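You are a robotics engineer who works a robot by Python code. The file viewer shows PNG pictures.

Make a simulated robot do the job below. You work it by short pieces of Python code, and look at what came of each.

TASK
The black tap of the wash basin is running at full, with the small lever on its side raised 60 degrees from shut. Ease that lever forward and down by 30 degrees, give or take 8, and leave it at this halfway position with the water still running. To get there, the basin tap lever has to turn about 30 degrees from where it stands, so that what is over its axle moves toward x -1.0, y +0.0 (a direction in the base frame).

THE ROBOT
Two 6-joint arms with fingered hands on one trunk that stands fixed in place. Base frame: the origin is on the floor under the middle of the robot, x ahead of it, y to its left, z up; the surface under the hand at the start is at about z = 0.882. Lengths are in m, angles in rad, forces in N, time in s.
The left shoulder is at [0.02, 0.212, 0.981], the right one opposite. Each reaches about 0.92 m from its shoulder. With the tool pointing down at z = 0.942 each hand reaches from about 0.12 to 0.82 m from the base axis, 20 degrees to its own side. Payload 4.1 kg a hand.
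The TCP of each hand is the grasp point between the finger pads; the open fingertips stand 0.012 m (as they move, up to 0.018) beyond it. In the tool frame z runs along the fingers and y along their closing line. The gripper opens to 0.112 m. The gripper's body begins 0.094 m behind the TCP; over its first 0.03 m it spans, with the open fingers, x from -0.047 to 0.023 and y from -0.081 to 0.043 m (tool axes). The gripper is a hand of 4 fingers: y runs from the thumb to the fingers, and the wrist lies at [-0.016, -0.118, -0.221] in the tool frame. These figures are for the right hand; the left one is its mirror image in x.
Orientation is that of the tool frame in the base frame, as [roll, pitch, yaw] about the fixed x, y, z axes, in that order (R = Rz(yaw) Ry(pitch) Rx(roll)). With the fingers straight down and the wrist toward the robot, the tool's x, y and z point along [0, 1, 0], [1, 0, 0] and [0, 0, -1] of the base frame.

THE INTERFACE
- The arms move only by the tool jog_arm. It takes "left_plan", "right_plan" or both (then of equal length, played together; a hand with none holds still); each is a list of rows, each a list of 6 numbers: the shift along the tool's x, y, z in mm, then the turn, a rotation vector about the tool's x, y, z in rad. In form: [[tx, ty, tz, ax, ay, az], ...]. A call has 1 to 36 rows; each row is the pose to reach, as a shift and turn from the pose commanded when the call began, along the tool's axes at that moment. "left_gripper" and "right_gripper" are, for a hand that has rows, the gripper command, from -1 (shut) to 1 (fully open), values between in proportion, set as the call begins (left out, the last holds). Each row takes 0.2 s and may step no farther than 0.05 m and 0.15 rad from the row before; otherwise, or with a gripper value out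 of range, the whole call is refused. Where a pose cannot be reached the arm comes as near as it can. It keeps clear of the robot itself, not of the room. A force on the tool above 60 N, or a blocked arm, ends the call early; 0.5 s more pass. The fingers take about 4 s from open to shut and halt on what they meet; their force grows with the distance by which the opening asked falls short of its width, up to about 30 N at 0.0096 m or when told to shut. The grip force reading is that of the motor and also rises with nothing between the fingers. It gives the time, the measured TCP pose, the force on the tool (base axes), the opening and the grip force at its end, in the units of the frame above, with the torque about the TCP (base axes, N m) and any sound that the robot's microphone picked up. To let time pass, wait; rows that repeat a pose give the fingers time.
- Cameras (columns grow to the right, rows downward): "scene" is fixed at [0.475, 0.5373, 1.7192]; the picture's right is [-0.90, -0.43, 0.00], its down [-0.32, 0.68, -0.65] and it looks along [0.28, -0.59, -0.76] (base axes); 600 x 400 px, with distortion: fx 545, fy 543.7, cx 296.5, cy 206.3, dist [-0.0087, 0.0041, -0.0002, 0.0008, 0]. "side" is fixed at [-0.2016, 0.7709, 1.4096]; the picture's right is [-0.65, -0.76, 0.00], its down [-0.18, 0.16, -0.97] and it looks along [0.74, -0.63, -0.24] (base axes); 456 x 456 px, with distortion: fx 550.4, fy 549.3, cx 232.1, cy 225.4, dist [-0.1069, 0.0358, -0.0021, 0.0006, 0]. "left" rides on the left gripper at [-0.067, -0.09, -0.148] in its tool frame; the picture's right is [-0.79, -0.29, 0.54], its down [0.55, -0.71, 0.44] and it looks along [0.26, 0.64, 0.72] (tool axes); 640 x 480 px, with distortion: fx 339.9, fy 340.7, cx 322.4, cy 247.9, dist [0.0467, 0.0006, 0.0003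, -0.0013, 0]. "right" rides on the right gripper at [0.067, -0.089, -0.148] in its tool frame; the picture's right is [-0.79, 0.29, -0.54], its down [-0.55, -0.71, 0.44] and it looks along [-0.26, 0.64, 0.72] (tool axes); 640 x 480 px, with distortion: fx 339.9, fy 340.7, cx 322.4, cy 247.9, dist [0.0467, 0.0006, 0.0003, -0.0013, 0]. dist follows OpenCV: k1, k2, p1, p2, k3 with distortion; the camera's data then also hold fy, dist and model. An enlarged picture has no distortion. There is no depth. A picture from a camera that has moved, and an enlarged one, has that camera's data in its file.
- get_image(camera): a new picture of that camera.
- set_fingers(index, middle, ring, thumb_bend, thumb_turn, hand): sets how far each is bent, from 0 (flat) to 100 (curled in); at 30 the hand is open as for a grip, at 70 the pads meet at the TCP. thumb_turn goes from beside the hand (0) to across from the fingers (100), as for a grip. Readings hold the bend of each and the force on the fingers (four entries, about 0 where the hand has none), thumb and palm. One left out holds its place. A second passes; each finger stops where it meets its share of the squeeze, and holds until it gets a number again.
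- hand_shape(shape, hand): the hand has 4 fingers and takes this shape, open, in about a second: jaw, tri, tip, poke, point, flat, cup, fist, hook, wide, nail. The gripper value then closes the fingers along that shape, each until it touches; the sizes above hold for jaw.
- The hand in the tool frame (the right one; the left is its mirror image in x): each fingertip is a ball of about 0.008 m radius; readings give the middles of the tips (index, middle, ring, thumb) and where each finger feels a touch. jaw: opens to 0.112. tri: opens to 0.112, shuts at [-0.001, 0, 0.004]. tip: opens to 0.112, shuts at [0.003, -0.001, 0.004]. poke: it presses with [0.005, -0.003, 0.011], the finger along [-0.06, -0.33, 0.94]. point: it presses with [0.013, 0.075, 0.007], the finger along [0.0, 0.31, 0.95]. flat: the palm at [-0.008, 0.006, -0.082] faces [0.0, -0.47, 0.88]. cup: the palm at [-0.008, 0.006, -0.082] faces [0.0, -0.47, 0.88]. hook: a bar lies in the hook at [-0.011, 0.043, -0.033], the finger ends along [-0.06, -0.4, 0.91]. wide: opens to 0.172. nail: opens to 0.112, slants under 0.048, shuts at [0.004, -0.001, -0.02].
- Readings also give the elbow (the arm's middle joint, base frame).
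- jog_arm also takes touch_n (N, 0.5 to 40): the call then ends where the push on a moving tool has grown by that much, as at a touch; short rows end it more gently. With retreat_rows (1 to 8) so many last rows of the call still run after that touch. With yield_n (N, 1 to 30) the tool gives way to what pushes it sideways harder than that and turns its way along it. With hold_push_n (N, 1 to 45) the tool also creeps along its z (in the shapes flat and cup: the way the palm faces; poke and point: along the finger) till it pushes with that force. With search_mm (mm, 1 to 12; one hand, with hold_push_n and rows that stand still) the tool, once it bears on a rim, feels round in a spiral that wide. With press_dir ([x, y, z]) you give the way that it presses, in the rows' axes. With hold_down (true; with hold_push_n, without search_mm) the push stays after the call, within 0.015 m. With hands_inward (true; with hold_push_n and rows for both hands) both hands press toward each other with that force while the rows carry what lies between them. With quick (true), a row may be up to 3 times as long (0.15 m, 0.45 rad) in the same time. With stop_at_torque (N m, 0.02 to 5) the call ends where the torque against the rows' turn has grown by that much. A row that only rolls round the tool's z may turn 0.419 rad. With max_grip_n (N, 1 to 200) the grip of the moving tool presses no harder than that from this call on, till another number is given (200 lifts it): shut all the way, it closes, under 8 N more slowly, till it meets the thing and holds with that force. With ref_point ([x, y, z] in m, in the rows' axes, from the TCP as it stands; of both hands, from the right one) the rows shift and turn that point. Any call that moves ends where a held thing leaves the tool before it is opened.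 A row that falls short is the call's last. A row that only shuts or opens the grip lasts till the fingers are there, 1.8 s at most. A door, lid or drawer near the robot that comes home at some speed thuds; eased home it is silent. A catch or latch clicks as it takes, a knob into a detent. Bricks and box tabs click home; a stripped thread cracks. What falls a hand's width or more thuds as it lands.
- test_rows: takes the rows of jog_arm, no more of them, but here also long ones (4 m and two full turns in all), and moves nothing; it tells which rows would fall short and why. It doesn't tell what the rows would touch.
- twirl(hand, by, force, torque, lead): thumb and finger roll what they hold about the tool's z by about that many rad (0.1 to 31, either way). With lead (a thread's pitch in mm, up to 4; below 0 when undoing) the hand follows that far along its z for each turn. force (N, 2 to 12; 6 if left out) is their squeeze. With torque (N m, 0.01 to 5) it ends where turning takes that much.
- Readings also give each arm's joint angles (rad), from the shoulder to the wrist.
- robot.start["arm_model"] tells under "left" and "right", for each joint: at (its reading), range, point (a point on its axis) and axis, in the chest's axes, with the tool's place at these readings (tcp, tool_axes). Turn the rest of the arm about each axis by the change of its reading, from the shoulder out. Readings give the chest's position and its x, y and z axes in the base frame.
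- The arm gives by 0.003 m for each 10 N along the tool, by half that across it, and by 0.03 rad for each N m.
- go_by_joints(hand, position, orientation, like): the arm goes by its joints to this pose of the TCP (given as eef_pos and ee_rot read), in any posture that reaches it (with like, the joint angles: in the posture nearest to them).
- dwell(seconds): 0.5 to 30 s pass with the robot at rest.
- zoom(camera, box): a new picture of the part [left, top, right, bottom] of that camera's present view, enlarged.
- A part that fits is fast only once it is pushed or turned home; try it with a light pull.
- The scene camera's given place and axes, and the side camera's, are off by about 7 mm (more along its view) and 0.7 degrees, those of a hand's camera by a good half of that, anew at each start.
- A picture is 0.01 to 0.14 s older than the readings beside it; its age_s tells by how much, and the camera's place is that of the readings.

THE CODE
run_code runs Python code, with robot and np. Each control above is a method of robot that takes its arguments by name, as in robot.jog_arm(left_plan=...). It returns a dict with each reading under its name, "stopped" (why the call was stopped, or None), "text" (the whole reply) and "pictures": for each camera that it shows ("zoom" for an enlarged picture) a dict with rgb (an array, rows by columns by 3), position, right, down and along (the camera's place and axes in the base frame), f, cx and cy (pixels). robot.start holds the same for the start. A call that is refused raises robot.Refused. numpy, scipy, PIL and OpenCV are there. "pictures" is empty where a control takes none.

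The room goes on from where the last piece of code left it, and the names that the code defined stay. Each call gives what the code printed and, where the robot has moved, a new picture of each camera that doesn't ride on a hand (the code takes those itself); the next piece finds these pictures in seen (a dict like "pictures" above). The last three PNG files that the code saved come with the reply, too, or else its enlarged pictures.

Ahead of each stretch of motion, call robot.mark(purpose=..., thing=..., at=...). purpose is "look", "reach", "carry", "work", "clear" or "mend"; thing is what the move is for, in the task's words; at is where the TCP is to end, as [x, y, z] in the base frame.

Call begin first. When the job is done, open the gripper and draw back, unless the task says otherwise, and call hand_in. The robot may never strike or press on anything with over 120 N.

Request:
begin()

```text
The code runs in /workdir/runs/start0.
t: 0.0
left_eef_pos: [0.3933, 0.3029, 1.1496]
left_ee_rot: [3.141, -0.001, 1.742]
left_contact_force: [-0.3, -0.2, 0.3]
left_ft_torque: [-0.02, -0.04, 0.03]
left_finger_gap: 0.1117
left_grip_force: 0.1
left_shape: jaw
left_bend: [30.0, 30.0, 30.0, 30.0, 97.0]
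left_finger forces: [0.0, 0.0, 0.0, 0.0, 0.0, 0.1]
left_fingertips: [[-0.0117, 0.063, 0.0046], [0.0107, 0.0645, 0.0045], [0.0339, 0.0641, -0.0012], [-0.0004, -0.0637, 0.0021]]
left_joint angles: [-0.386, -0.194, 0.0, 1.951, -0.735, 1.005, 0.726]
left_elbow: [-0.0159, 0.3549, 1.3252]
right_eef_pos: [0.4965, -0.1414, 1.1116]
right_ee_rot: [3.141, 0.0, 1.743]
right_contact_force: [0.5, 0.1, 0.8]
right_ft_torque: [0.01, 0.01, -0.02]
right_finger_gap: 0.1113
right_grip_force: 0.0
right_shape: jaw
right_bend: [30.0, 30.0, 30.0, 30.0, 97.0]
right_finger forces: [0.0, 0.0, 0.0, 0.1, 0.0, 0.1]
right_fingertips: [[0.0121, 0.0625, 0.0036], [-0.0111, 0.0636, 0.0036], [-0.0344, 0.064, -0.0001], [-0.0004, -0.0638, 0.0023]]
right_joint angles: [-0.52, 0.178, 0.0, 1.796, -0.679, 0.796, 0.627]
right_elbow: [0.1063, -0.2867, 1.3365]
chest position: [0.0003, -0.0002, 0.9812]
chest axes: [[1.0, 0.0, 0.0], [0.0, 1.0, 0.0], [0.0, 0.0, 1.0]]
at 0 s; pictures: scene, side
```

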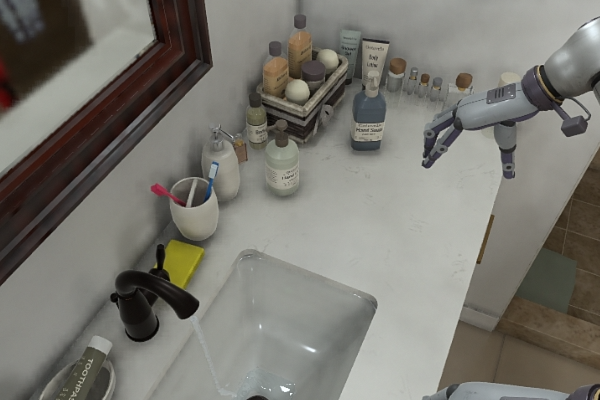

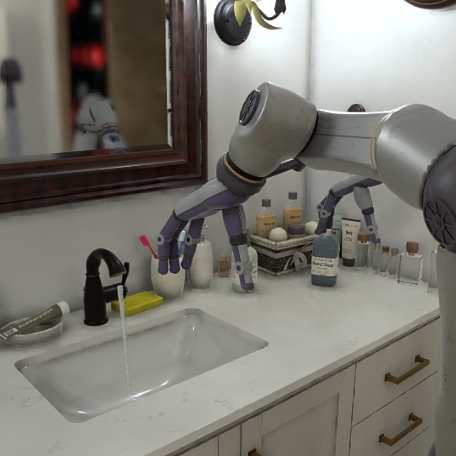

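```python
from PIL import Image
print(robot.start.keys())
print(robot.start['arm_model'])
z1=robot.zoom(camera='scene',box=[100,230,220,350])['pictures']['zoom']
z2=robot.zoom(camera='side',box=[70,240,160,330])['pictures']['zoom']
for k,z in (('z1',z1),('z2',z2)):
    print({a:b for a,b in z.items() if a!='rgb'}, z['rgb'].shape)
    Image.fromarray(z['rgb']).save(k+'.png')
L=robot.get_image(camera='left')['pictures']['left']
R=robot.get_image(camera='right')['pictures']['right']
Image.fromarray(np.hstack([L['rgb'],R['rgb']])).save('h.png')
print({a:b for a,b in L.items() if a!='rgb'})
print({a:b for a,b in R.items() if a!='rgb'})
```

```text
dict_keys(['stopped', 'text', 't', 'left_eef_pos', 'left_ee_rot', 'left_contact_force', 'left_ft_torque', 'left_finger_gap', 'left_grip_force', 'left_shape', 'left_bend', 'left_finger forces', 'left_fingertips', 'left_joint angles', 'left_elbow', 'right_eef_pos', 'right_ee_rot', 'right_contact_force', 'right_ft_torque', 'right_finger_gap', 'right_grip_force', 'right_shape', 'right_bend', 'right_finger forces', 'right_fingertips', 'right_joint angles', 'right_elbow', 'chest position', 'chest axes', 'pictures', 'arm_model'])
{'left': {'at': [-0.38502, -0.19408, 0.0, 1.95163, -0.73496, 1.00514, 0.72588], 'range': [[-2.25147, 2.25147], [-1.46608, 2.05949], [0.0, 0.0], [0.03491, 2.56563], [-2.86234, 2.86234], [-2.00713, 2.00713], [-3.00197, 3.00197]], 'point': [[0.02, 0.1566, -0.1514], [0.02, 0.2119, 0.0], [0.0, 0.2571, 0.1002], [-0.0135, 0.3523, 0.345], [0.0746, 0.3253, 0.3751], [0.2731, 0.2988, 0.391], [0.3146, 0.306, 0.335]], 'axis': [[0.0, 0.3429, 0.9394], [0.3755, 0.8706, -0.3178], [0.0, 0.0, 0.0], [0.3755, 0.8706, -0.3178], [-0.9107, 0.4103, 0.0479], [0.394, 0.8279, 0.3992], [-0.5929, -0.103, 0.7987]], 'slides': [False, False, False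, False, False, False, False], 'tcp': [0.3924, 0.3027, 0.1696], 'tool_axes': [[-0.1715, 0.9852, -0.0003], [0.9852, 0.1715, -0.0001], [0.0, -0.0003, -1.0]]}, 'right': {'at': [-0.52046, 0.17785, 0.0, 1.79525, -0.67806, 0.79517, 0.62588], 'range': [[-2.25147, 2.25147], [-1.46608, 2.05949], [0.0, 0.0], [0.03491, 2.56563], [-2.86234, 2.86234], [-2.00713, 2.00713], [-3.00197, 3.00197]], 'point': [[0.02, -0.1566, -0.1514], [0.02, -0.2119, 0.0], [0.0371, -0.2404, 0.1066], [0.1082, -0.2879, 0.3554], [0.1922, -0.242, 0.3703], [0.3823, -0.1792, 0.3521], [0.4237, -0.172, 0.2962]], 'axis': [[0.0, 0.3429, -0.9394], [-0.4972, 0.815, 0.2975], [0.0, 0.0, 0.0], [-0.4972, 0.815, 0.2975], [0.7984, 0.564, -0.211], [-0.6004, 0.7179, -0.3525], [0.5928, 0.1036, -0.7987]], 'slides': [False, False, False, False, False, False, False], 'tcp': [0.4958, -0.1426, 0.1307], 'tool_axes': [[-0.1721, 0.9851, 0.0], [0.9851, 0.1721, 0.0], [0.0, 0.0, -1.0]]}}
{'position': array([0.475 , 0.5373, 1.7192]), 'right': array([-0.9033, -0.4289,  0.    ]), 'down': array([-0.3243,  0.683 , -0.6545]), 'along': array([ 0.2807, -0.5912, -0.7561]), 'f': 1788.4, 'cx': 748.7, 'cy': -78.1, 'age_s': 0.073} (396, 600, 3)
{'position': array([-0.2016,  0.7709,  1.4096]), 'right': array([-0.6515, -0.7586,  0.    ]), 'down': array([-0.184 ,  0.158 , -0.9701]), 'along': array([ 0.736 , -0.6321, -0.2425]), 'f': 2722.8, 'cx': 813.6, 'cy': -71.6, 'age_s': 0.101} (456, 456, 3)
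{'position': array([0.3156, 0.2214, 1.2973]), 'right': array([-0.1457, -0.8297, -0.5389]), 'down': array([-0.7941,  0.4229, -0.4365]), 'along': array([ 0.59  ,  0.3644, -0.7205]), 'f': 339.9, 'cx': 322.4, 'cy': 247.9, 'fy': 340.7, 'dist': array([ 0.0467,  0.0006,  0.0003, -0.0013,  0.    ]), 'model': 'radial', 'age_s': 0.036}
{'position': array([ 0.3958, -0.0936,  1.259 ]), 'right': array([ 0.4183, -0.7312,  0.5389]), 'down': array([-0.6057, -0.6666, -0.4344]), 'along': array([ 0.6768, -0.1446, -0.7218]), 'f': 339.9, 'cx': 322.4, 'cy': 247.9, 'fy': 340.7, 'dist': array([ 0.0467,  0.0006,  0.0003, -0.0013,  0.    ]), 'model': 'radial', 'age_s': 0.03}
at 0 s; pictures: z1.png, z2.png, h.png
```

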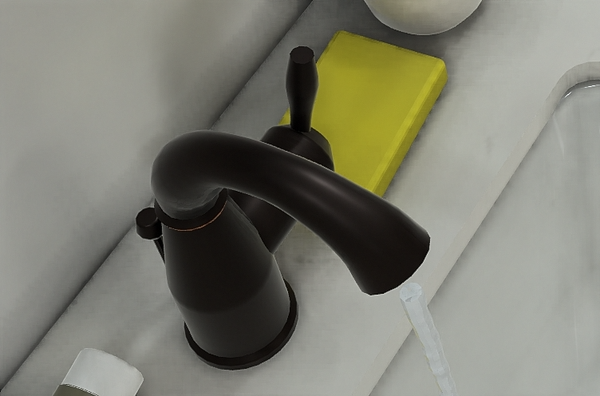

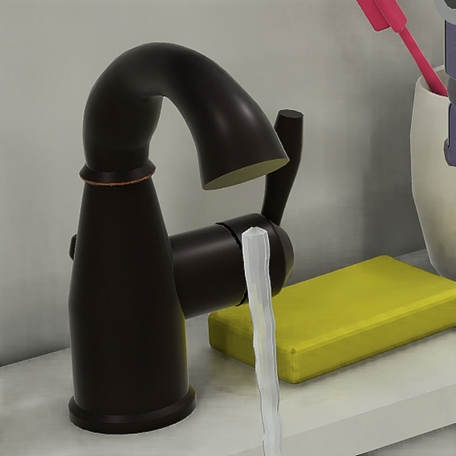

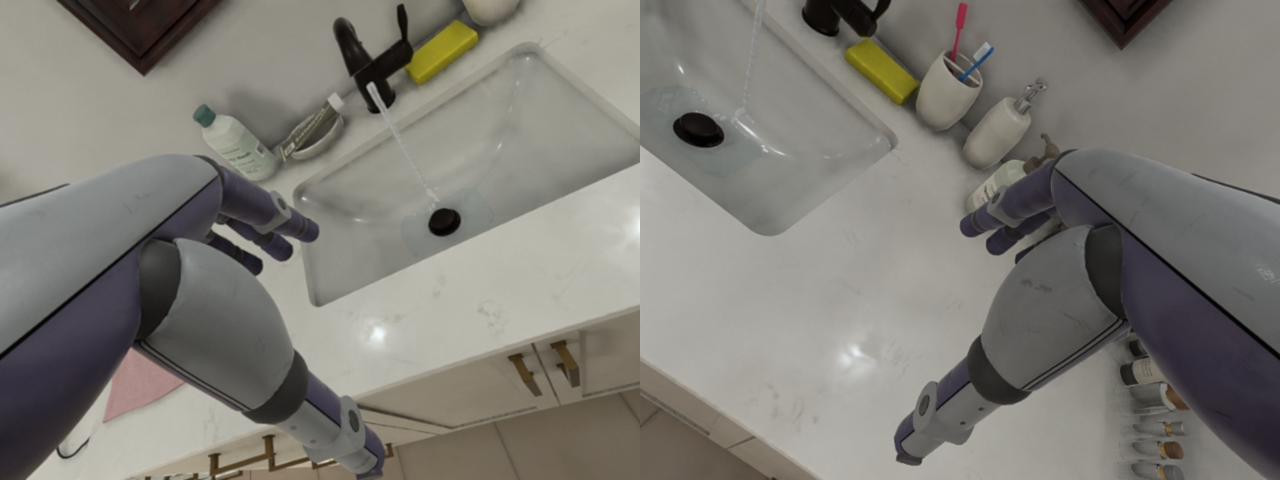

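```python
z3=robot.zoom(camera='left',box=[320,0,480,120])['pictures']['zoom']
z4=robot.zoom(camera='right',box=[150,0,270,90])['pictures']['zoom']
for k,z in (('z3',z3),('z4',z4)):
    print({a:b for a,b in z.items() if a!='rgb'}, z['rgb'].shape)
def br(im,g=0.55):
    return (255*(im/255.)**g).astype(np.uint8)
Image.fromarray(br(z3['rgb'])).save('z3.png')
Image.fromarray(br(z4['rgb'])).save('z4.png')
Image.fromarray(br(z2['rgb'])).resize((912,912),Image.LANCZOS).save('z2.png')
```

```text
{'position': array([0.3156, 0.2214, 1.2973]), 'right': array([-0.1457, -0.8297, -0.5389]), 'down': array([-0.7941,  0.4229, -0.4365]), 'along': array([ 0.59  ,  0.3644, -0.7205]), 'f': 1378.6, 'cx': 9.4, 'cy': 984.5, 'age_s': 0.036} (480, 640, 3)
{'position': array([ 0.3958, -0.0936,  1.259 ]), 'right': array([ 0.4183, -0.7312,  0.5389]), 'down': array([-0.6057, -0.6666, -0.4344]), 'along': array([ 0.6768, -0.1446, -0.7218]), 'f': 1850.1, 'cx': 916.9, 'cy': 1316.4, 'age_s': 0.03} (480, 640, 3)
at 0 s; pictures: z3.png, z4.png, z2.png
```

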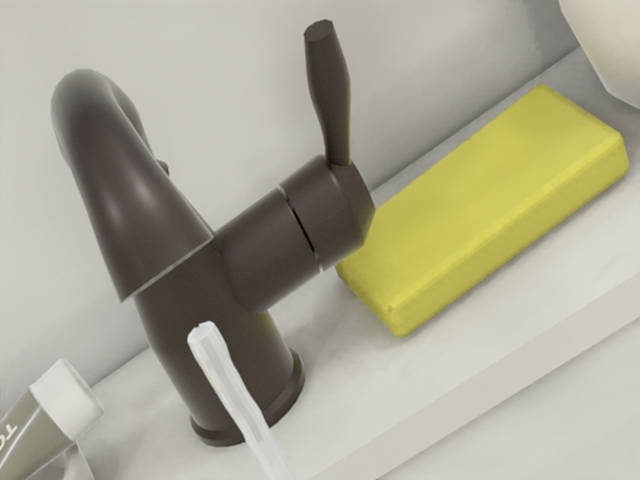

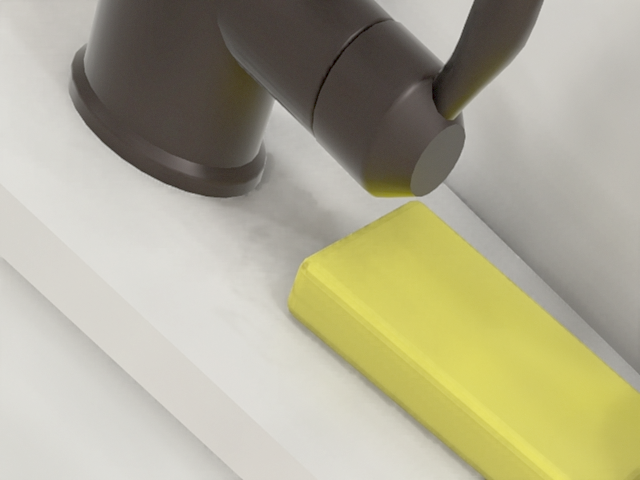

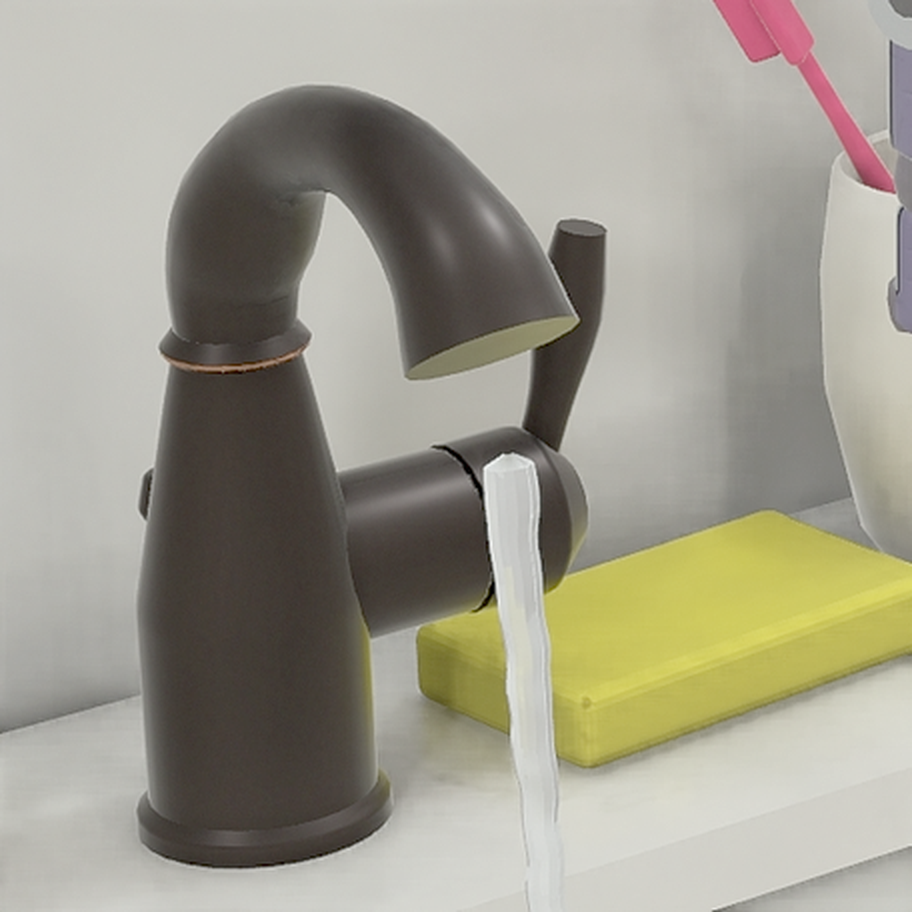

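```python
import cv2
from scipy.spatial.transform import Rotation as Rot
def ray(c,u,v):
    if 'dist' in c:
        K=np.array([[c['f'],0,c['cx']],[0,c.get('fy',c['f']),c['cy']],[0,0,1]])
        x,y=cv2.undistortPoints(np.array([[[u,v]]],float),K,np.array(c['dist']))[0,0]
    else:
        x=(u-c['cx'])/c['f'];y=(v-c['cy'])/c.get('fy',c['f'])
    d=np.array(c['along'])+x*np.array(c['right'])+y*np.array(c['down'])
    return np.array(c['position']),d/np.linalg.norm(d)
def proj(c,P):
    P=np.atleast_2d(P)-np.array(c['position'])
    q=P@np.array([c['right'],c['down'],c['along']]).T
    if 'dist' in c:
        K=np.array([[c['f'],0,c['cx']],[0,c.get('fy',c['f']),c['cy']],[0,0,1]])
        return cv2.projectPoints(q,np.zeros(3),np.zeros(3),K,np.array(c['dist']))[0][:,0]
    return np.c_[c['cx']+c['f']*q[:,0]/q[:,2],c['cy']+c.get('fy',c['f'])*q[:,1]/q[:,2]]
def tri(obs):
    A=np.zeros((3,3));b=np.zeros(3);rs=[]
    for c,u,v in obs:
        o,d=ray(c,u,v);M=np.eye(3)-np.outer(d,d);A+=M;b+=M@o;rs.append((o,M))
    P=np.linalg.solve(A,b)
    return P,[round(1000*np.linalg.norm(M@(P-o)),1) for o,M in rs]
def onz(c,u,v,z):
    o,d=ray(c,u,v);return o+d*(z-o[2])/d[2]
np.set_printoptions(precision=4,suppress=True)
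print('tip',tri([(z1,302,55),(z2,290.5,114.5),(z3,318,30)]))
print('root',tri([(z1,300,130),(z2,271,222),(z3,339,163),(z4,447,105)]))
print('sponge corner near-left top',tri([(z2,293,351),(z3,390,308),(z4,305,263)]))
print('sponge corner far-right top',tri([(z1,340,31),(z2,385,255),(z3,543,85)]))
print('spout',tri([(z1,396,264),(z2,246,174),(z3,168,269)]))
print('stream top',tri([(z1,410,290),(z2,255,231),(z3,200,330)]))
Image.fromarray(br(z1['rgb'])).resize((1200,792),Image.LANCZOS).save('z1.png')
```

```text
tip (array([0.8964, 0.1586, 1.013 ]), [np.float64(1.8), np.float64(3.6), np.float64(3.2)])
root (array([0.9093, 0.165 , 0.9542]), [np.float64(2.3), np.float64(2.9), np.float64(7.1), np.float64(4.7)])
sponge corner near-left top (array([0.8833, 0.1722, 0.8989]), [np.float64(4.0), np.float64(5.9), np.float64(2.5)])
sponge corner far-right top (array([0.9508, 0.0776, 0.9062]), [np.float64(1.6), np.float64(3.8), np.float64(3.5)])
spout (array([0.7838, 0.2436, 1.0315]), [np.float64(0.9), np.float64(2.7), np.float64(2.0)])
stream top (array([0.7812, 0.2429, 1.0069]), [np.float64(1.7), np.float64(3.4), np.float64(2.9)])
at 0 s; pictures: z1.png
```

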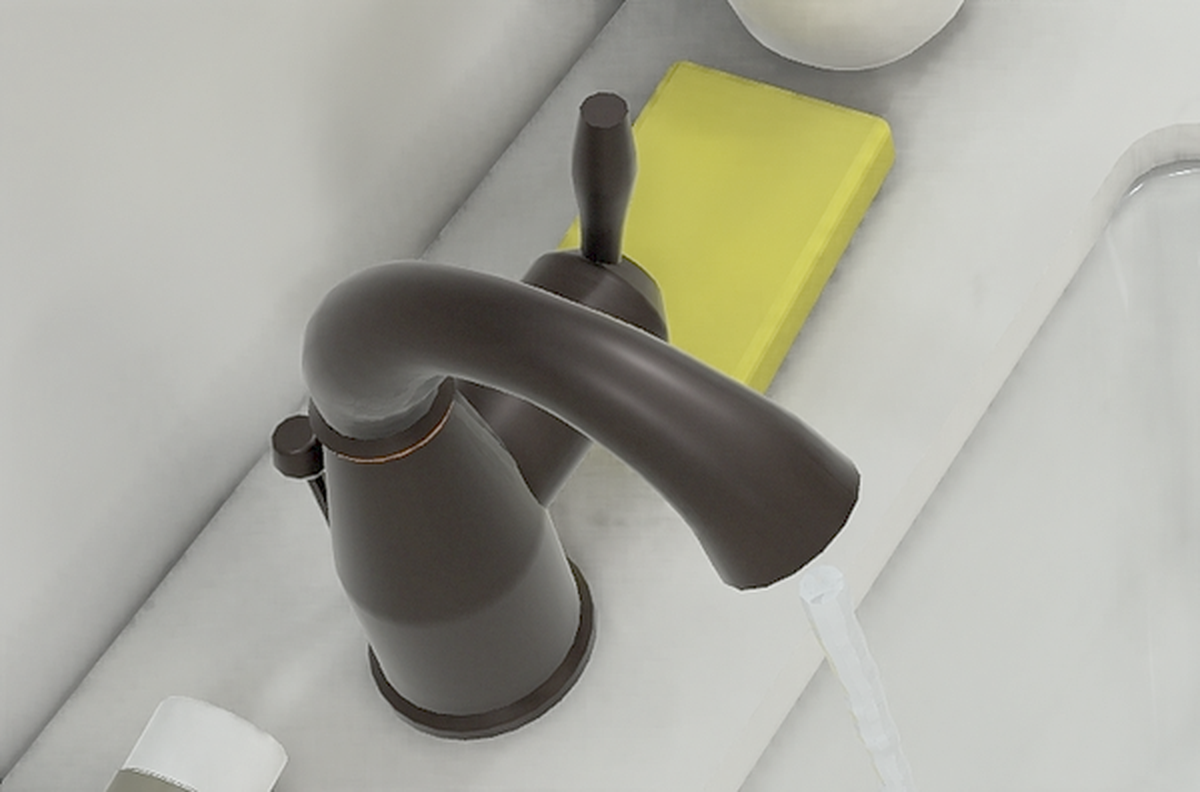

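```python
s1=robot.zoom(camera='scene',box=[0,100,300,300])['pictures']['zoom']
s2=robot.zoom(camera='side',box=[20,150,230,360])['pictures']['zoom']
s3=robot.zoom(camera='right',box=[160,0,400,180])['pictures']['zoom']
for k,z in (('s1',s1),('s2',s2),('s3',s3)):
    print({a:b for a,b in z.items() if a in('f','cx','cy')}, z['rgb'].shape)
    h,w=z['rgb'].shape[:2]
    Image.fromarray(br(z['rgb'],0.7)).resize((2*w,2*h),Image.LANCZOS).save(k+'.png')
```

```text
{'f': 1072.7, 'cx': 589.4, 'cy': 210.1} (396, 600, 3)
{'f': 1166.9, 'cx': 460.4, 'cy': 162.5} (456, 456, 3)
{'f': 915.9, 'cx': 431.4, 'cy': 654.1} (480, 640, 3)
at 0 s; pictures: s1.png, s2.png, s3.png
```

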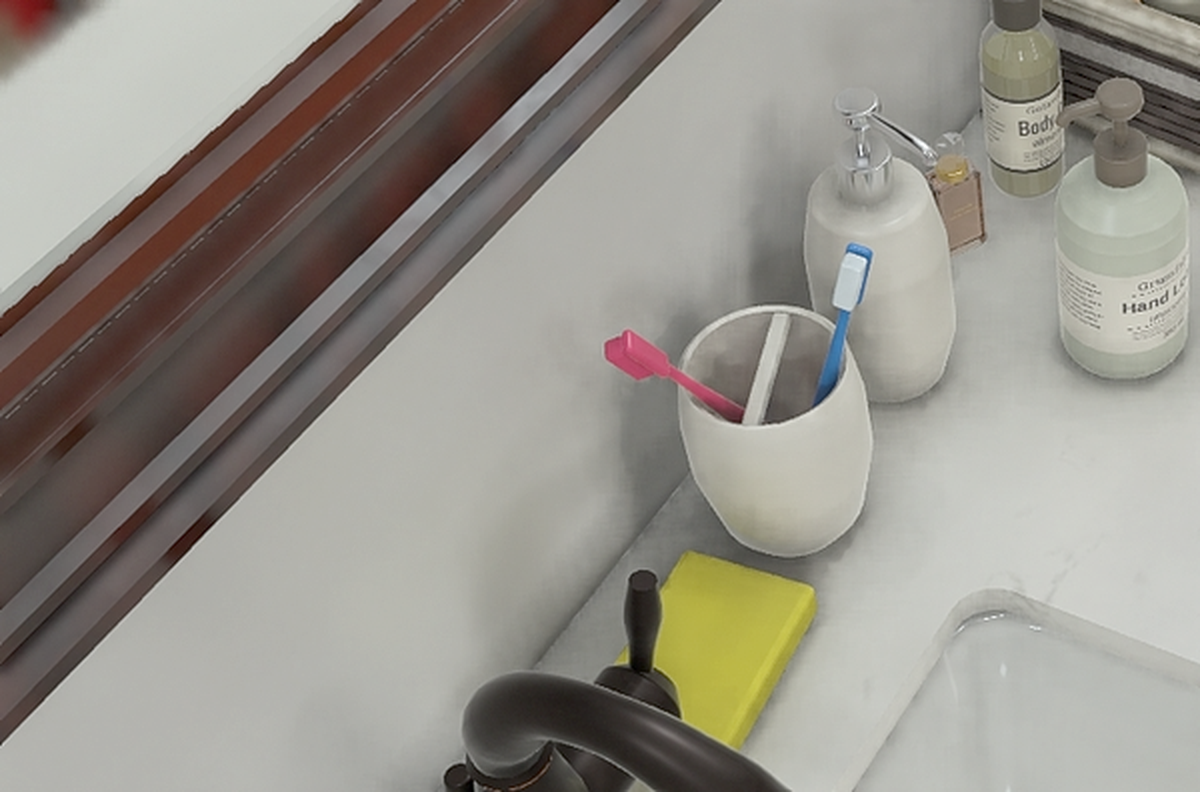

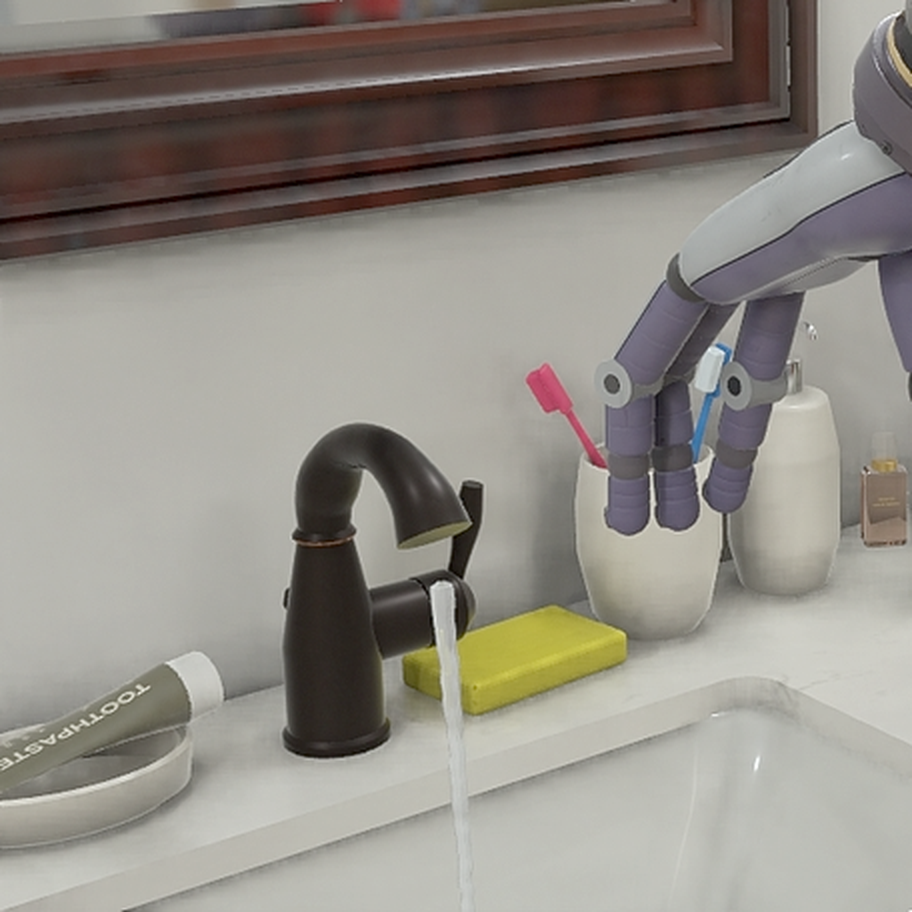

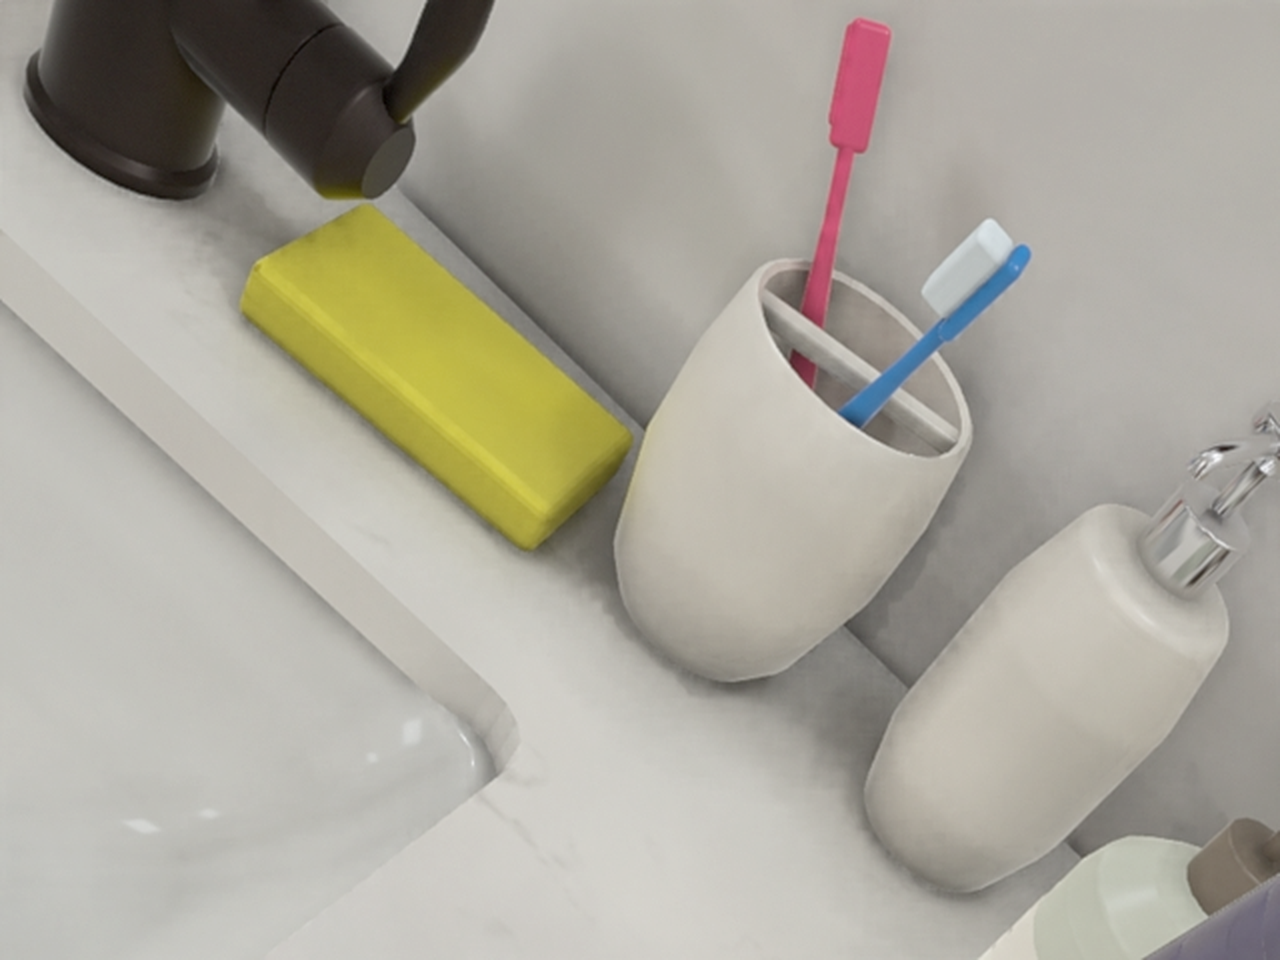

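```python
from scipy.optimize import least_squares
def corr(c,p):
    c=dict(c);Rm=Rot.from_rotvec(p[3:]).as_matrix()
    c['position']=np.array(c['position'])+p[:3]
    for k in('right','down','along'): c[k]=Rm@np.array(c[k])
    return c
V={'z1':(z1,0),'s1':(s1,0),'z2':(z2,1),'s2':(s2,1),'z3':(z3,2),'L':(L,2),'z4':(z4,3),'s3':(s3,3),'R':(R,3),'S':(robot.start['pictures']['scene'],0),'D':(robot.start['pictures']['side'],1)}
F={'tip':[('z1',302,55,1),('z2',290.5,114.5,1),('z3',318,30,1)],
'root':[('z1',300,129,4),('z2',271,222,5),('z3',339,161,4),('z4',447,103,6)],
'sp1':[('z2',293,351.5,2),('z3',390,308,2),('z4',305,263,2)],
'sp2':[('z1',341,32,2),('z2',385,256,2),('z3',543,86,2),('s3',313.5,217.5,2)],
'sp3':[('z1',441,62,2),('s2',311,316,1.5),('z3',618,137,2),('s3',272.5,257.5,2)],
'pink':[('s1',312,168,2.5),('s2',271.5,183,2),('s3',436,11,2)],
'blue':[('s1',429.5,123.5,1.5),('s2',361,173,2),('s3',511,125,1.5)],
'spout':[('z1',396,264,5),('z2',246,174,2),('z3',168,269,2)],
'mirror':[('S',212,65,1),('s2',408,75,2),('R',481,48,1)],
}
sig=[(0.005,0.009),(0.005,0.009),(0.003,0.005),(0.003,0.005)]
names=list(F)
P0=np.array([tri([(V[k][0],u,v) for k,u,v,s in F[n]])[0] for n in names])
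# lines on the counter: wall foot, sink back edge
LN={'wall':[('z1',311,0),('z1',215,127),('z1',135,227),('z1',0,391),('s3',202,95),('s3',322,214),('s3',454,344),('z2',0,367),('z2',68,348),('z3',372,193),('z3',578,48),('z3',95,385)],
'sink':[('z1',370,395),('z1',545,110),('s3',0,115),('s3',245,340),('z3',640,243),('z3',310,478),('s2',0,450),('s2',340,346)]}
def res(x):
    cp=x[:24].reshape(4,6);P=x[24:24+3*len(names)].reshape(-1,3);ln=x[-3:]
    r=[]
    for i in range(4): r+=list(cp[i,:3]/sig[i][0])+list(cp[i,3:]/sig[i][1])
    for n,p in zip(names,P):
        for k,u,v,s in F[n]:
            r+=list((proj(corr(V[k][0],cp[V[k][1]]),p)[0]-[u,v])/s)
    for j,n in enumerate(LN):
        for k,u,v in LN[n]:
            q=onz(corr(V[k][0],cp[V[k][1]]),u,v,0.882)
            r.append((q[0]-ln[j]-ln[2]*(q[1]-0.16))/0.003)
    return np.array(r)
sol=least_squares(res,np.r_[np.zeros(24),P0.ravel(),0.96,0.84,0],loss='soft_l1',x_scale=0.01)
cp=sol.x[:24].reshape(4,6);print(cp);PP=dict(zip(names,sol.x[24:-3].reshape(-1,3)))
for n in names:print(n,PP[n])
print(sol.x[-3:]);print(np.round(res(sol.x),1))
C={k:corr(c,cp[i]) for k,(c,i) in V.items()}
```

```text
[[ 0.0041  0.0005 -0.     -0.0006 -0.0009  0.0048]
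 [ 0.0001  0.     -0.0013  0.0009 -0.0022  0.0044]
 [-0.0003 -0.0014 -0.0005  0.0017  0.0002 -0.0049]
 [-0.0009  0.0012  0.0016 -0.0011 -0.0028  0.0029]]
tip [0.9081 0.1563 1.0079]
root [0.9152 0.1664 0.9532]
sp1 [0.8865 0.1738 0.8983]
sp2 [0.9628 0.0745 0.8993]
sp3 [0.9005 0.0664 0.8975]
pink [0.9655 0.0739 1.0485]
blue [ 0.8966 -0.0075  1.0617]
spout [0.7938 0.2422 1.027 ]
mirror [ 0.9696 -0.1366  1.1553]
[ 0.9989  0.8376 -0.0091]
[ 0.8  0.1 -0.  -0.1 -0.1  0.5  0.   0.  -0.3  0.1 -0.2  0.5 -0.1 -0.5
 -0.2  0.3  0.  -1.  -0.3  0.4  0.5 -0.2 -0.6  0.6 -0.2  0.3  0.  -0.3
  0.2  0.  -0.2 -0.2 -0.2  0.2  0.5 -0.1 -0.3 -0.2 -0.4 -0.5  0.  -0.2
 -0.3  0.4  0.1  0.1  0.4  0.3 -0.5 -0.   0.6 -0.1  0.2 -0.2  0.   0.9
  0.1  0.2  0.4 -0.7  0.2  0.3 -0.1  0.7  0.4 -0.2  0.  -1.1 -0.1  0.2
 -0.4  0.  -0.  -0.5  0.2  0.2 -0.2  0.   0.   0.2 -0.1  0.2  0.3 -0.
  1.  -0.  -0.   0.6  0.5  0.  -0.2 -0.5 -0.5 -0.3  0.1 -0.2 -2.5 -0.5
 -0.4  0.5  4.8 -0.4  2.  -0.2]
at 0 s; pictures: none, as the robot has not moved
```

```python
def ony(c,u,v,y):
    o,d=ray(c,u,v);return o+d*(y-o[1])/d[1]
def circ(cen,r,n=720,ax='y'):
    t=np.linspace(0,2*np.pi,n)
    return cen+r*(np.c_[np.cos(t),0*t,np.sin(t)] if ax=='y' else np.c_[np.cos(t),np.sin(t),0*t])
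seam={'z3':[(279,186),(298,220),(312,250),(321,272)],'z4':[(392,19),(365,29),(340,55),(320,92),(313,130)],'z2':[(218,223.5),(230,228.5),(240,243.5),(246,295),(239,304.5)]}
face={'z4':[(457,122),(465,135),(455,168),(420,196),(411,180),(425,148),(443,127)]}
def rr(x):
    r=[]
    for D,cen,rad in((seam,x[:3],x[3]),(face,np.array([x[0],x[4],x[2]]),x[5])):
        for k,pts in D.items():
            q=proj(C[k],circ(cen,rad,3000))
            for p in pts:r.append(np.min(np.linalg.norm(q-p,axis=1)))
    return r
s=least_squares(rr,[0.917,0.19,0.94,0.02,0.16,0.01],x_scale=0.001,diff_step=1e-4)
print(s.x,np.round(s.fun,1))
hub=s.x
d=PP['tip']-hub[:3];print('tip radius',np.hypot(d[0],d[2]),'angle fwd',np.degrees(np.arctan2(-d[0],d[2])))
AM=robot.start['arm_model'];chest=np.array(robot.start['chest position'])
def fk(q,side='left',pts=False):
    m=AM[side];Rr=np.eye(3);t=np.zeros(3);ps=[]
    for i in range(7):
        a=np.array(m['axis'][i]);p=np.array(m['point'][i])
        ps.append(Rr@p+t+chest)
        if np.linalg.norm(a)<.5:continue
        Ri=Rot.from_rotvec(a/np.linalg.norm(a)*(q[i]-m['at'][i])).as_matrix()
        t=t+Rr@(p-Ri@p);Rr=Rr@Ri
    P=Rr@np.array(m['tcp'])+t+chest;Rt=Rr@np.array(m['tool_axes']).T
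    return (P,Rt,np.array(ps)) if pts else (P,Rt)
P,Rt,ps=fk(robot.start['left_joint angles'],pts=True);print(P,Rt,ps,(ps-P)@Rt)
```

```text
[0.9152 0.1911 0.938  0.0205 0.162  0.0121] [1.5 1.7 0.6 2.5 0.2 0.3 0.3 0.8 0.6 1.  0.5 0.8 0.5 0.5 0.7 1.1 1.  0.
 0.8 0.8 1. ]
tip radius 0.07018963181390758 angle fwd 5.744726286969873
[0.3929 0.3022 1.1512] [[-0.1708  0.9853  0.001 ]
 [ 0.9853  0.1708 -0.0006]
 [-0.0008  0.0008 -1.    ]] [[ 0.0203  0.1564  0.8298]
 [ 0.0203  0.2117  0.9812]
 [ 0.0003  0.2569  1.0814]
 [-0.0132  0.3521  1.3262]
 [ 0.0749  0.3251  1.3564]
 [ 0.2734  0.2984  1.3724]
 [ 0.3149  0.3056  1.3165]] [[-0.0797 -0.3923  0.3211]
 [-0.0254 -0.3827  0.1697]
 [ 0.0225 -0.3946  0.0694]
 [ 0.1184 -0.3914 -0.1755]
 [ 0.0767 -0.3092 -0.2055]
 [ 0.0166 -0.1182 -0.2214]
 [ 0.0165 -0.0761 -0.1654]]
at 0 s; pictures: none, as the robot has not moved
```

```python
q0=np.array(robot.start['left_joint angles']);idx=[0,1,3,4,5,6];rg=np.array(AM['left']['range'])
def ik(P,Rt,qi):
    def f(x):
        q=np.zeros(7);q[idx]=x;p,r=fk(q)
        return np.r_[p-P,0.3*Rot.from_matrix(r@Rt.T).as_rotvec()]
    s=least_squares(f,np.clip(qi[idx],rg[idx,0]+1e-4,rg[idx,1]-1e-4),bounds=(rg[idx,0],rg[idx,1]))
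    q=np.zeros(7);q[idx]=s.x;return q,np.linalg.norm(s.fun)
Rd=np.array([[0,1,0],[1,0,0],[0,0,-1.]])
def ori(down,yaw=0,roll=0):
    return Rot.from_euler('z',yaw,degrees=True).as_matrix()@Rot.from_euler('x',roll,degrees=True).as_matrix()@Rot.from_euler('y',-(90-down),degrees=True).as_matrix()@Rd
from scipy.spatial.transform import Slerp
Ps=np.array(robot.start['left_eef_pos']);Rs=Rot.from_euler('xyz',robot.start['left_ee_rot']).as_matrix()
def track(P1,R1,n=15):
    q=q0.copy();sl=Slerp([0,1],Rot.from_matrix([Rs,R1]))
    for t in np.linspace(0,1,n)[1:]:
        q,e=ik(Ps+(P1-Ps)*t,sl(t).as_matrix(),q)
    return q,e
for e in (0.035,0.1,0.2,0.3,0.5,0.7):
    q=q0.copy();q[3]=e;ps=fk(q,pts=True)[2];print(e,np.linalg.norm(ps[5]-ps[1]))
mid=np.array([0.0107,0.0645,0.0045])
for down in (40,45,50,55,60,65):
    Rt=ori(down,5);P=np.array([0.94,0.155,1.0])-Rt@mid
    q,e=track(P,Rt);ps=fk(q,pts=True)[2]
    print(down,P,q,round(e,4),'elbow',ps[3],'wrist',ps[5])
h1=robot.zoom(camera='scene',box=[400,40,600,200])['pictures']['zoom']
h2=robot.zoom(camera='side',box=[140,150,290,300])['pictures']['zoom']
Image.fromarray(h1['rgb']).save('h1.png');Image.fromarray(h2['rgb']).save('h2.png')
```

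```text
0.035 0.6579638731334644
0.1 0.6611579025523351
0.2 0.6647357211956335
0.3 0.6666860018376185
0.5 0.6656875903691628
0.7 0.6581732553324567
40 [0.8962 0.1404 0.9535] [-0.0335  1.2283  0.      0.8662 -2.8623  0.52    2.5516] 0.0014 elbow [0.3829 0.2315 1.0706] wrist [0.6506 0.1342 1.006 ]
45 [0.8923 0.1401 0.9576] [-0.0497  1.1948  0.      0.8859 -2.7138  0.4424  2.4186] 0.0 elbow [0.3794 0.2302 1.084 ] wrist [0.6517 0.1356 1.0305]
50 [0.8888 0.1398 0.962 ] [-0.0746  1.1756  0.      0.8855 -2.4729  0.3779  2.197 ] 0.0 elbow [0.3768 0.2244 1.0935] wrist [0.6554 0.1359 1.0556]
55 [0.8857 0.1395 0.9667] [-0.1122  1.1723  0.      0.8576 -2.1115  0.3435  1.8585] 0.0 elbow [0.3752 0.2122 1.0991] wrist [0.6613 0.1364 1.0802]
60 [0.883  0.1393 0.9716] [-0.1736  1.2102  0.      0.7239 -1.5454  0.3733  1.3137] 0.0 elbow [0.376  0.1865 1.094 ] wrist [0.6693 0.1372 1.1043]
65 [0.8808 0.1391 0.9768] [-0.2276  1.2929  0.      0.4478 -1.0202  0.5179  0.7813] 0.0083 elbow [0.3787 0.1568 1.0728] wrist [0.6705 0.1389 1.1229]
at 0 s; pictures: h1.png, h2.png
```

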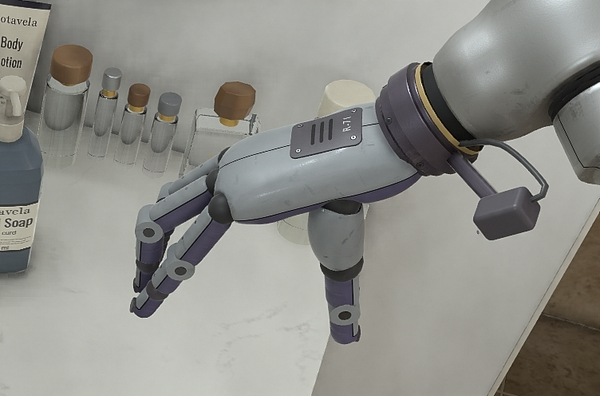

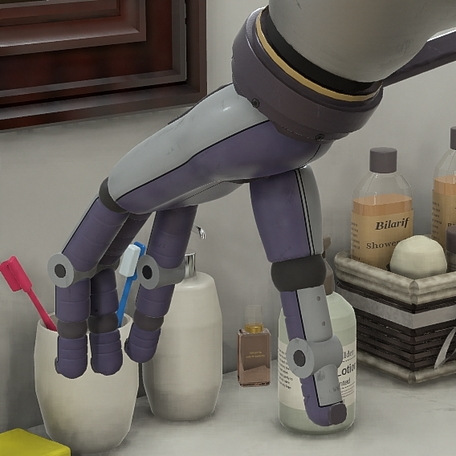

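```python
for down in (52,55,58):
  for yaw in (0,5,10):
    for roll in (-15,0,15):
        Rt=ori(down,yaw,roll);out=[]
        for tip in ([0.945,0.157,1.025],[0.945,0.157,0.992],[0.897,0.157,0.992]):
            P=np.array(tip)-Rt@mid
            q,e=track(P,Rt,8) if not out else ik(P,Rt,q)
            out.append((np.round(q[3:],2),round(e*1000,1)))
        ps=fk(q,pts=True)[2]
        print(down,yaw,roll,*[f'{a} {b}' for a,b in out],'elb',np.round(ps[3],2))
```

```text
52 0 -15 [ 0.75 -2.62  0.08  2.55] 0.0 [ 0.72 -2.86  0.08  2.78] 1.9 [ 1.13 -2.86  0.3   2.79] 14.9 elb [0.35 0.26 1.14]
52 0 0 [ 0.81 -2.33  0.21  2.02] 0.0 [ 0.81 -2.55  0.22  2.23] 0.0 [ 1.18 -2.84  0.38  2.53] 0.0 elb [0.35 0.26 1.14]
52 0 15 [ 0.82 -2.23  0.31  1.68] 0.0 [ 0.83 -2.41  0.32  1.85] 0.0 [ 1.2  -2.69  0.47  2.15] 0.0 elb [0.35 0.25 1.14]
52 5 -15 [ 0.82 -2.35  0.24  2.31] 0.0 [ 0.82 -2.54  0.25  2.5 ] 0.0 [ 1.19 -2.81  0.42  2.77] 0.0 elb [0.35 0.26 1.14]
52 5 0 [ 0.81 -2.16  0.33  1.89] 0.0 [ 0.83 -2.33  0.35  2.06] 0.0 [ 1.21 -2.62  0.49  2.37] 0.0 elb [0.36 0.25 1.14]
52 5 15 [ 0.77 -2.07  0.42  1.56] 0.0 [ 0.81 -2.23  0.43  1.72] 0.0 [ 1.21 -2.51  0.58  2.03] 0.0 elb [0.36 0.23 1.14]
52 10 -15 [ 0.81 -2.17  0.36  2.18] 0.0 [ 0.83 -2.33  0.38  2.34] 0.0 [ 1.21 -2.6   0.53  2.63] 0.0 elb [0.36 0.24 1.14]
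52 10 0 [ 0.75 -2.    0.45  1.77] 0.0 [ 0.79 -2.16  0.46  1.93] 0.0 [ 1.2  -2.45  0.59  2.26] 0.0 elb [0.36 0.23 1.14]
52 10 15 [ 0.65 -1.89  0.53  1.41] 0.0 [ 0.72 -2.05  0.53  1.58] 0.0 [ 1.18 -2.35  0.67  1.94] 0.0 elb [0.36 0.21 1.14]
55 0 -15 [ 0.79 -2.15  0.09  2.09] 0.0 [ 0.75 -2.57  0.06  2.49] 0.0 [ 1.11 -2.86  0.22  2.79] 8.7 elb [0.35 0.27 1.14]
55 0 0 [ 0.8  -1.95  0.22  1.65] 0.0 [ 0.82 -2.24  0.21  1.94] 0.0 [ 1.17 -2.69  0.33  2.39] 0.0 elb [0.35 0.26 1.15]
55 0 15 [ 0.77 -1.92  0.33  1.38] 0.0 [ 0.82 -2.14  0.32  1.6 ] 0.0 [ 1.2  -2.52  0.44  2.  ] 0.0 elb [0.35 0.25 1.15]
55 5 -15 [ 0.81 -2.05  0.22  2.02] 0.0 [ 0.82 -2.31  0.22  2.28] 0.0 [ 1.18 -2.71  0.35  2.69] 0.0 elb [0.35 0.26 1.15]
55 5 0 [ 0.76 -1.86  0.34  1.6 ] 0.0 [ 0.81 -2.09  0.33  1.83] 0.0 [ 1.2  -2.49  0.45  2.25] 0.0 elb [0.35 0.24 1.15]
55 5 15 [ 0.68 -1.78  0.44  1.28] 0.0 [ 0.76 -1.99  0.44  1.49] 0.0 [ 1.19 -2.36  0.55  1.9 ] 0.0 elb [0.36 0.23 1.15]
55 10 -15 [ 0.77 -1.93  0.34  1.95] 0.0 [ 0.82 -2.14  0.34  2.16] 0.0 [ 1.2  -2.51  0.46  2.55] 0.0 elb [0.35 0.24 1.15]
55 10 0 [ 0.65 -1.72  0.45  1.49] 0.0 [ 0.74 -1.93  0.44  1.72] 0.0 [ 1.19 -2.33  0.55  2.15] 0.0 elb [0.36 0.22 1.14]
55 10 15 [ 0.44 -1.57  0.56  1.07] 2.2 [ 0.6  -1.79  0.54  1.33] 0.0 [ 1.15 -2.22  0.65  1.82] 0.0 elb [0.36 0.21 1.14]
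58 0 -15 [ 0.7  -1.18  0.18  1.15] 0.0 [ 0.8  -2.01  0.08  1.95] 0.0 [ 1.08 -2.86  0.14  2.78] 2.3 elb [0.35 0.27 1.15]
58 0 0 [ 0.68 -1.37  0.28  1.09] 0.0 [ 0.79 -1.82  0.23  1.54] 0.0 [ 1.17 -2.5   0.29  2.21] 0.0 elb [0.35 0.26 1.15]
58 0 15 [ 0.63 -1.5   0.38  0.98] 0.0 [ 0.76 -1.82  0.35  1.3 ] 0.0 [ 1.18 -2.34  0.43  1.84] 0.0 elb [0.35 0.24 1.15]
58 5 -15 [ 0.74 -1.57  0.24  1.56] 0.0 [ 0.81 -1.97  0.21  1.95] 0.0 [ 1.17 -2.58  0.29  2.56] 0.0 elb [0.35 0.26 1.15]
58 5 0 [ 0.6  -1.4   0.39  1.15] 0.0 [ 0.75 -1.76  0.34  1.52] 0.0 [ 1.18 -2.32  0.41  2.09] 0.0 elb [0.35 0.24 1.15]
58 5 15 [ 0.45 -1.39  0.51  0.88] 2.2 [ 0.64 -1.68  0.46  1.19] 0.0 [ 1.17 -2.19  0.54  1.76] 0.0 elb [0.36 0.22 1.15]
58 10 -15 [ 0.68 -1.57  0.35  1.59] 0.0 [ 0.78 -1.87  0.32  1.9 ] 0.0 [ 1.19 -2.38  0.41  2.43] 0.0 elb [0.35 0.24 1.15]
58 10 0 [ 0.45 -1.35  0.51  1.12] 3.0 [ 0.62 -1.62  0.46  1.41] 0.0 [ 1.16 -2.17  0.52  2.01] 0.0 elb [0.35 0.22 1.15]
58 10 15 [ 0.44 -1.48  0.59  1.  ] 9.2 [ 0.44 -1.53  0.58  1.06] 4.2 [ 1.11 -2.06  0.64  1.68] 0.0 elb [0.36 0.2  1.14]
at 0 s; pictures: none, as the robot has not moved
```

```python
Rw=ori(54,10)
Pc,Rc=Ps.copy(),Rs.copy()
def rows(poses):
    return [[*(Rc.T@(p-Pc)*1000),*Rot.from_matrix(Rc.T@r).as_rotvec()] for p,r in poses]
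def bez(cps,t):
    cps=[np.array(c,float) for c in cps]
    while len(cps)>1: cps=[a+(b-a)*t for a,b in zip(cps,cps[1:])]
    return cps[0]
ease=lambda t:t*t*(3-2*t)
tip0=Ps+Rs@mid
sl=Slerp([0,1],Rot.from_matrix([Rs,Rw]))
N=20;app=[];q=q0.copy()
for i in range(1,N+1):
    t=ease(i/N)
    tp=bez([tip0,[0.58,0.225,1.125],[0.70,0.145,1.075],[0.872,0.156,1.048]],t)
    r=sl(t).as_matrix();app.append((tp-r@mid,r))
    q,e=ik(*app[-1],q)
    print(i,tp,'thumb',app[-1][0]+r@np.array([0,-0.064,0.002]),np.round(q,2),round(e,4))
rw=rows(app)
print(np.linalg.norm(np.diff(np.array(rw)[:,:3],axis=0),axis=1).max())
ext=[(np.array(t)-Rw@mid,Rw) for t in([0.935,0.157,1.03],[0.95,0.157,0.992],[0.897,0.157,0.992])]
print(robot.test_rows(left_plan=rows(app+ext))['text'])
```

```text
1 [0.4578 0.3223 1.1447] thumb [0.3329 0.2898 1.1465] [-0.38 -0.19  0.    1.96 -0.74  0.99  0.74] 0.0
2 [0.4655 0.3161 1.1434] thumb [0.3407 0.2837 1.1435] [-0.39 -0.17  0.    1.97 -0.77  0.97  0.77] 0.0
3 [0.4778 0.3065 1.1412] thumb [0.353  0.2741 1.1387] [-0.4  -0.15  0.    1.99 -0.81  0.93  0.82] 0.0
4 [0.4939 0.2941 1.138 ] thumb [0.3693 0.2617 1.132 ] [-0.41 -0.12  0.    2.   -0.87  0.88  0.89] 0.0
5 [0.5135 0.2795 1.1337] thumb [0.3891 0.2471 1.1235] [-0.41 -0.07  0.    2.02 -0.95  0.83  0.99] 0.0
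6 [0.5359 0.2634 1.1284] thumb [0.412  0.2311 1.1135] [-0.41 -0.02  0.    2.04 -1.05  0.77  1.1 ] 0.0
7 [0.5608 0.2466 1.1222] thumb [0.4375 0.2143 1.102 ] [-0.4   0.04  0.    2.06 -1.18  0.72  1.23] 0.0
8 [0.5876 0.2298 1.1151] thumb [0.4654 0.1977 1.0893] [-0.38  0.11  0.    2.06 -1.33  0.67  1.38] 0.0
9 [0.6161 0.2136 1.1073] thumb [0.4952 0.1817 1.0757] [-0.36  0.18  0.    2.04 -1.49  0.64  1.54] 0.0
10 [0.6459 0.1988 1.0991] thumb [0.5266 0.1671 1.0618] [-0.34  0.26  0.    2.01 -1.66  0.62  1.69] 0.0
11 [0.6764 0.1858 1.0909] thumb [0.559  0.1545 1.0478] [-0.31  0.35  0.    1.97 -1.81  0.62  1.82] 0.0
12 [0.7072 0.1751 1.0828] thumb [0.5919 0.144  1.0341] [-0.29  0.43  0.    1.9  -1.94  0.62  1.93] 0.0
13 [0.7377 0.1668 1.0751] thumb [0.6246 0.1361 1.0213] [-0.27  0.52  0.    1.82 -2.04  0.62  2.01] 0.0
14 [0.7672 0.1609 1.0682] thumb [0.6564 0.1306 1.0096] [-0.24  0.6   0.    1.73 -2.12  0.63  2.06] 0.0
15 [0.795  0.1572 1.0621] thumb [0.6864 0.1273 0.9993] [-0.23  0.68  0.    1.64 -2.18  0.62  2.1 ] 0.0
16 [0.82   0.1554 1.0571] thumb [0.7135 0.1258 0.9906] [-0.21  0.75  0.    1.55 -2.23  0.62  2.12] 0.0
17 [0.8412 0.155  1.0532] thumb [0.7366 0.1257 0.9837] [-0.19  0.81  0.    1.46 -2.26  0.6   2.13] 0.0
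18 [0.8577 0.1553 1.0503] thumb [0.7544 0.1262 0.9787] [-0.18  0.86  0.    1.38 -2.27  0.59  2.12] 0.0
19 [0.8683 0.1558 1.0486] thumb [0.766  0.1269 0.9756] [-0.17  0.89  0.    1.33 -2.28  0.58  2.12] 0.0
20 [0.872 0.156 1.048] thumb [0.77   0.1272 0.9745] [-0.17  0.91  0.    1.31 -2.28  0.58  2.12] 0.0
35.65938840541098
every row is in reach
left fingertips at the last pose, as now bent (base frame): [[0.899, 0.135, 0.992], [0.895, 0.157, 0.993], [0.889, 0.18, 0.996], [0.794, 0.128, 0.919]]
at 0 s; pictures: scene, side
```

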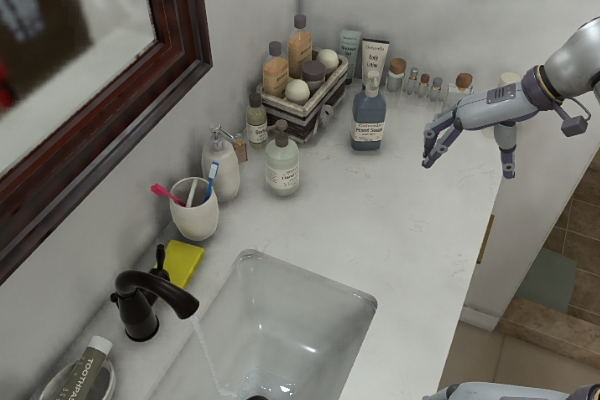

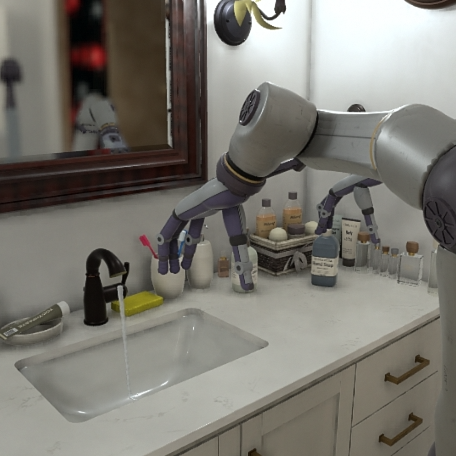

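```python
def go(poses,**k):
    global Pc,Rc
    r=robot.jog_arm(left_plan=rows(poses),**k)
    Pm=np.array(r['left_eef_pos']);Rm=Rot.from_euler('xyz',r['left_ee_rot']).as_matrix()
    if r['stopped'] is None: Pc,Rc=poses[-1]
    else: Pc,Rc=Pm,poses[-1][1]
    print('stopped',r['stopped'],'t',r['t'],'err mm',(Pm-poses[-1][0])*1000,'rot err',Rot.from_matrix(Rm@poses[-1][1].T).as_rotvec())
    print('\n'.join(l for l in r['text'].split('\n') if not l.startswith(('right','chest'))))
    print('tips',Pm+np.array(r['left_fingertips'])@Rm.T)
    return r
robot.mark(purpose='reach',thing='basin tap lever',at=[float(v) for v in app[-1][0]])
r1=go(app)
L1=robot.get_image(camera='left')['pictures']['left']
Image.fromarray(br(L1['rgb'],0.7)).resize((1280,960),Image.LANCZOS).save('L1.png')
print(proj(L1,[PP['tip'],PP['root'],[hub[0],hub[4],hub[2]]])*2)
```

```text
stopped None t 4.4 err mm [-1.1643  1.558  -0.1284] rot err [0.002  0.0062 0.0027]
t: 4.4
left_eef_pos: [0.8187, 0.1375, 1.0136]
left_ee_rot: [2.519, -0.003, 1.748]
left_contact_force: [0.1, 0.4, 0.6]
left_ft_torque: [0.0, -0.01, 0.01]
left_finger_gap: 0.1116
left_grip_force: 0.1
left_shape: jaw
left_bend: [30.0, 30.0, 30.0, 30.0, 97.0]
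left_finger forces: [0.0, 0.0, 0.0, 0.0, 0.0, 0.0]
left_fingertips: [[-0.0117, 0.063, 0.0046], [0.0107, 0.0645, 0.0045], [0.0339, 0.0641, -0.0012], [-0.0004, -0.0637, 0.0021]]
left_joint angles: [-0.176, 0.902, 0.0, 1.311, -2.262, 0.579, 2.1]
left_elbow: [0.3292, 0.231, 1.1912]
left joints allow a turn about the tool's z of: [0.524, -0.873]
tips [[0.8738 0.1354 1.0466]
 [0.871  0.1576 1.0476]
 [0.8633 0.1798 1.0521]
 [0.769  0.1283 0.9747]]
[[667.3688 529.278 ]
 [728.1676 629.1427]
 [756.9601 650.8235]]
at 4 s; pictures: scene, side, L1.png
```

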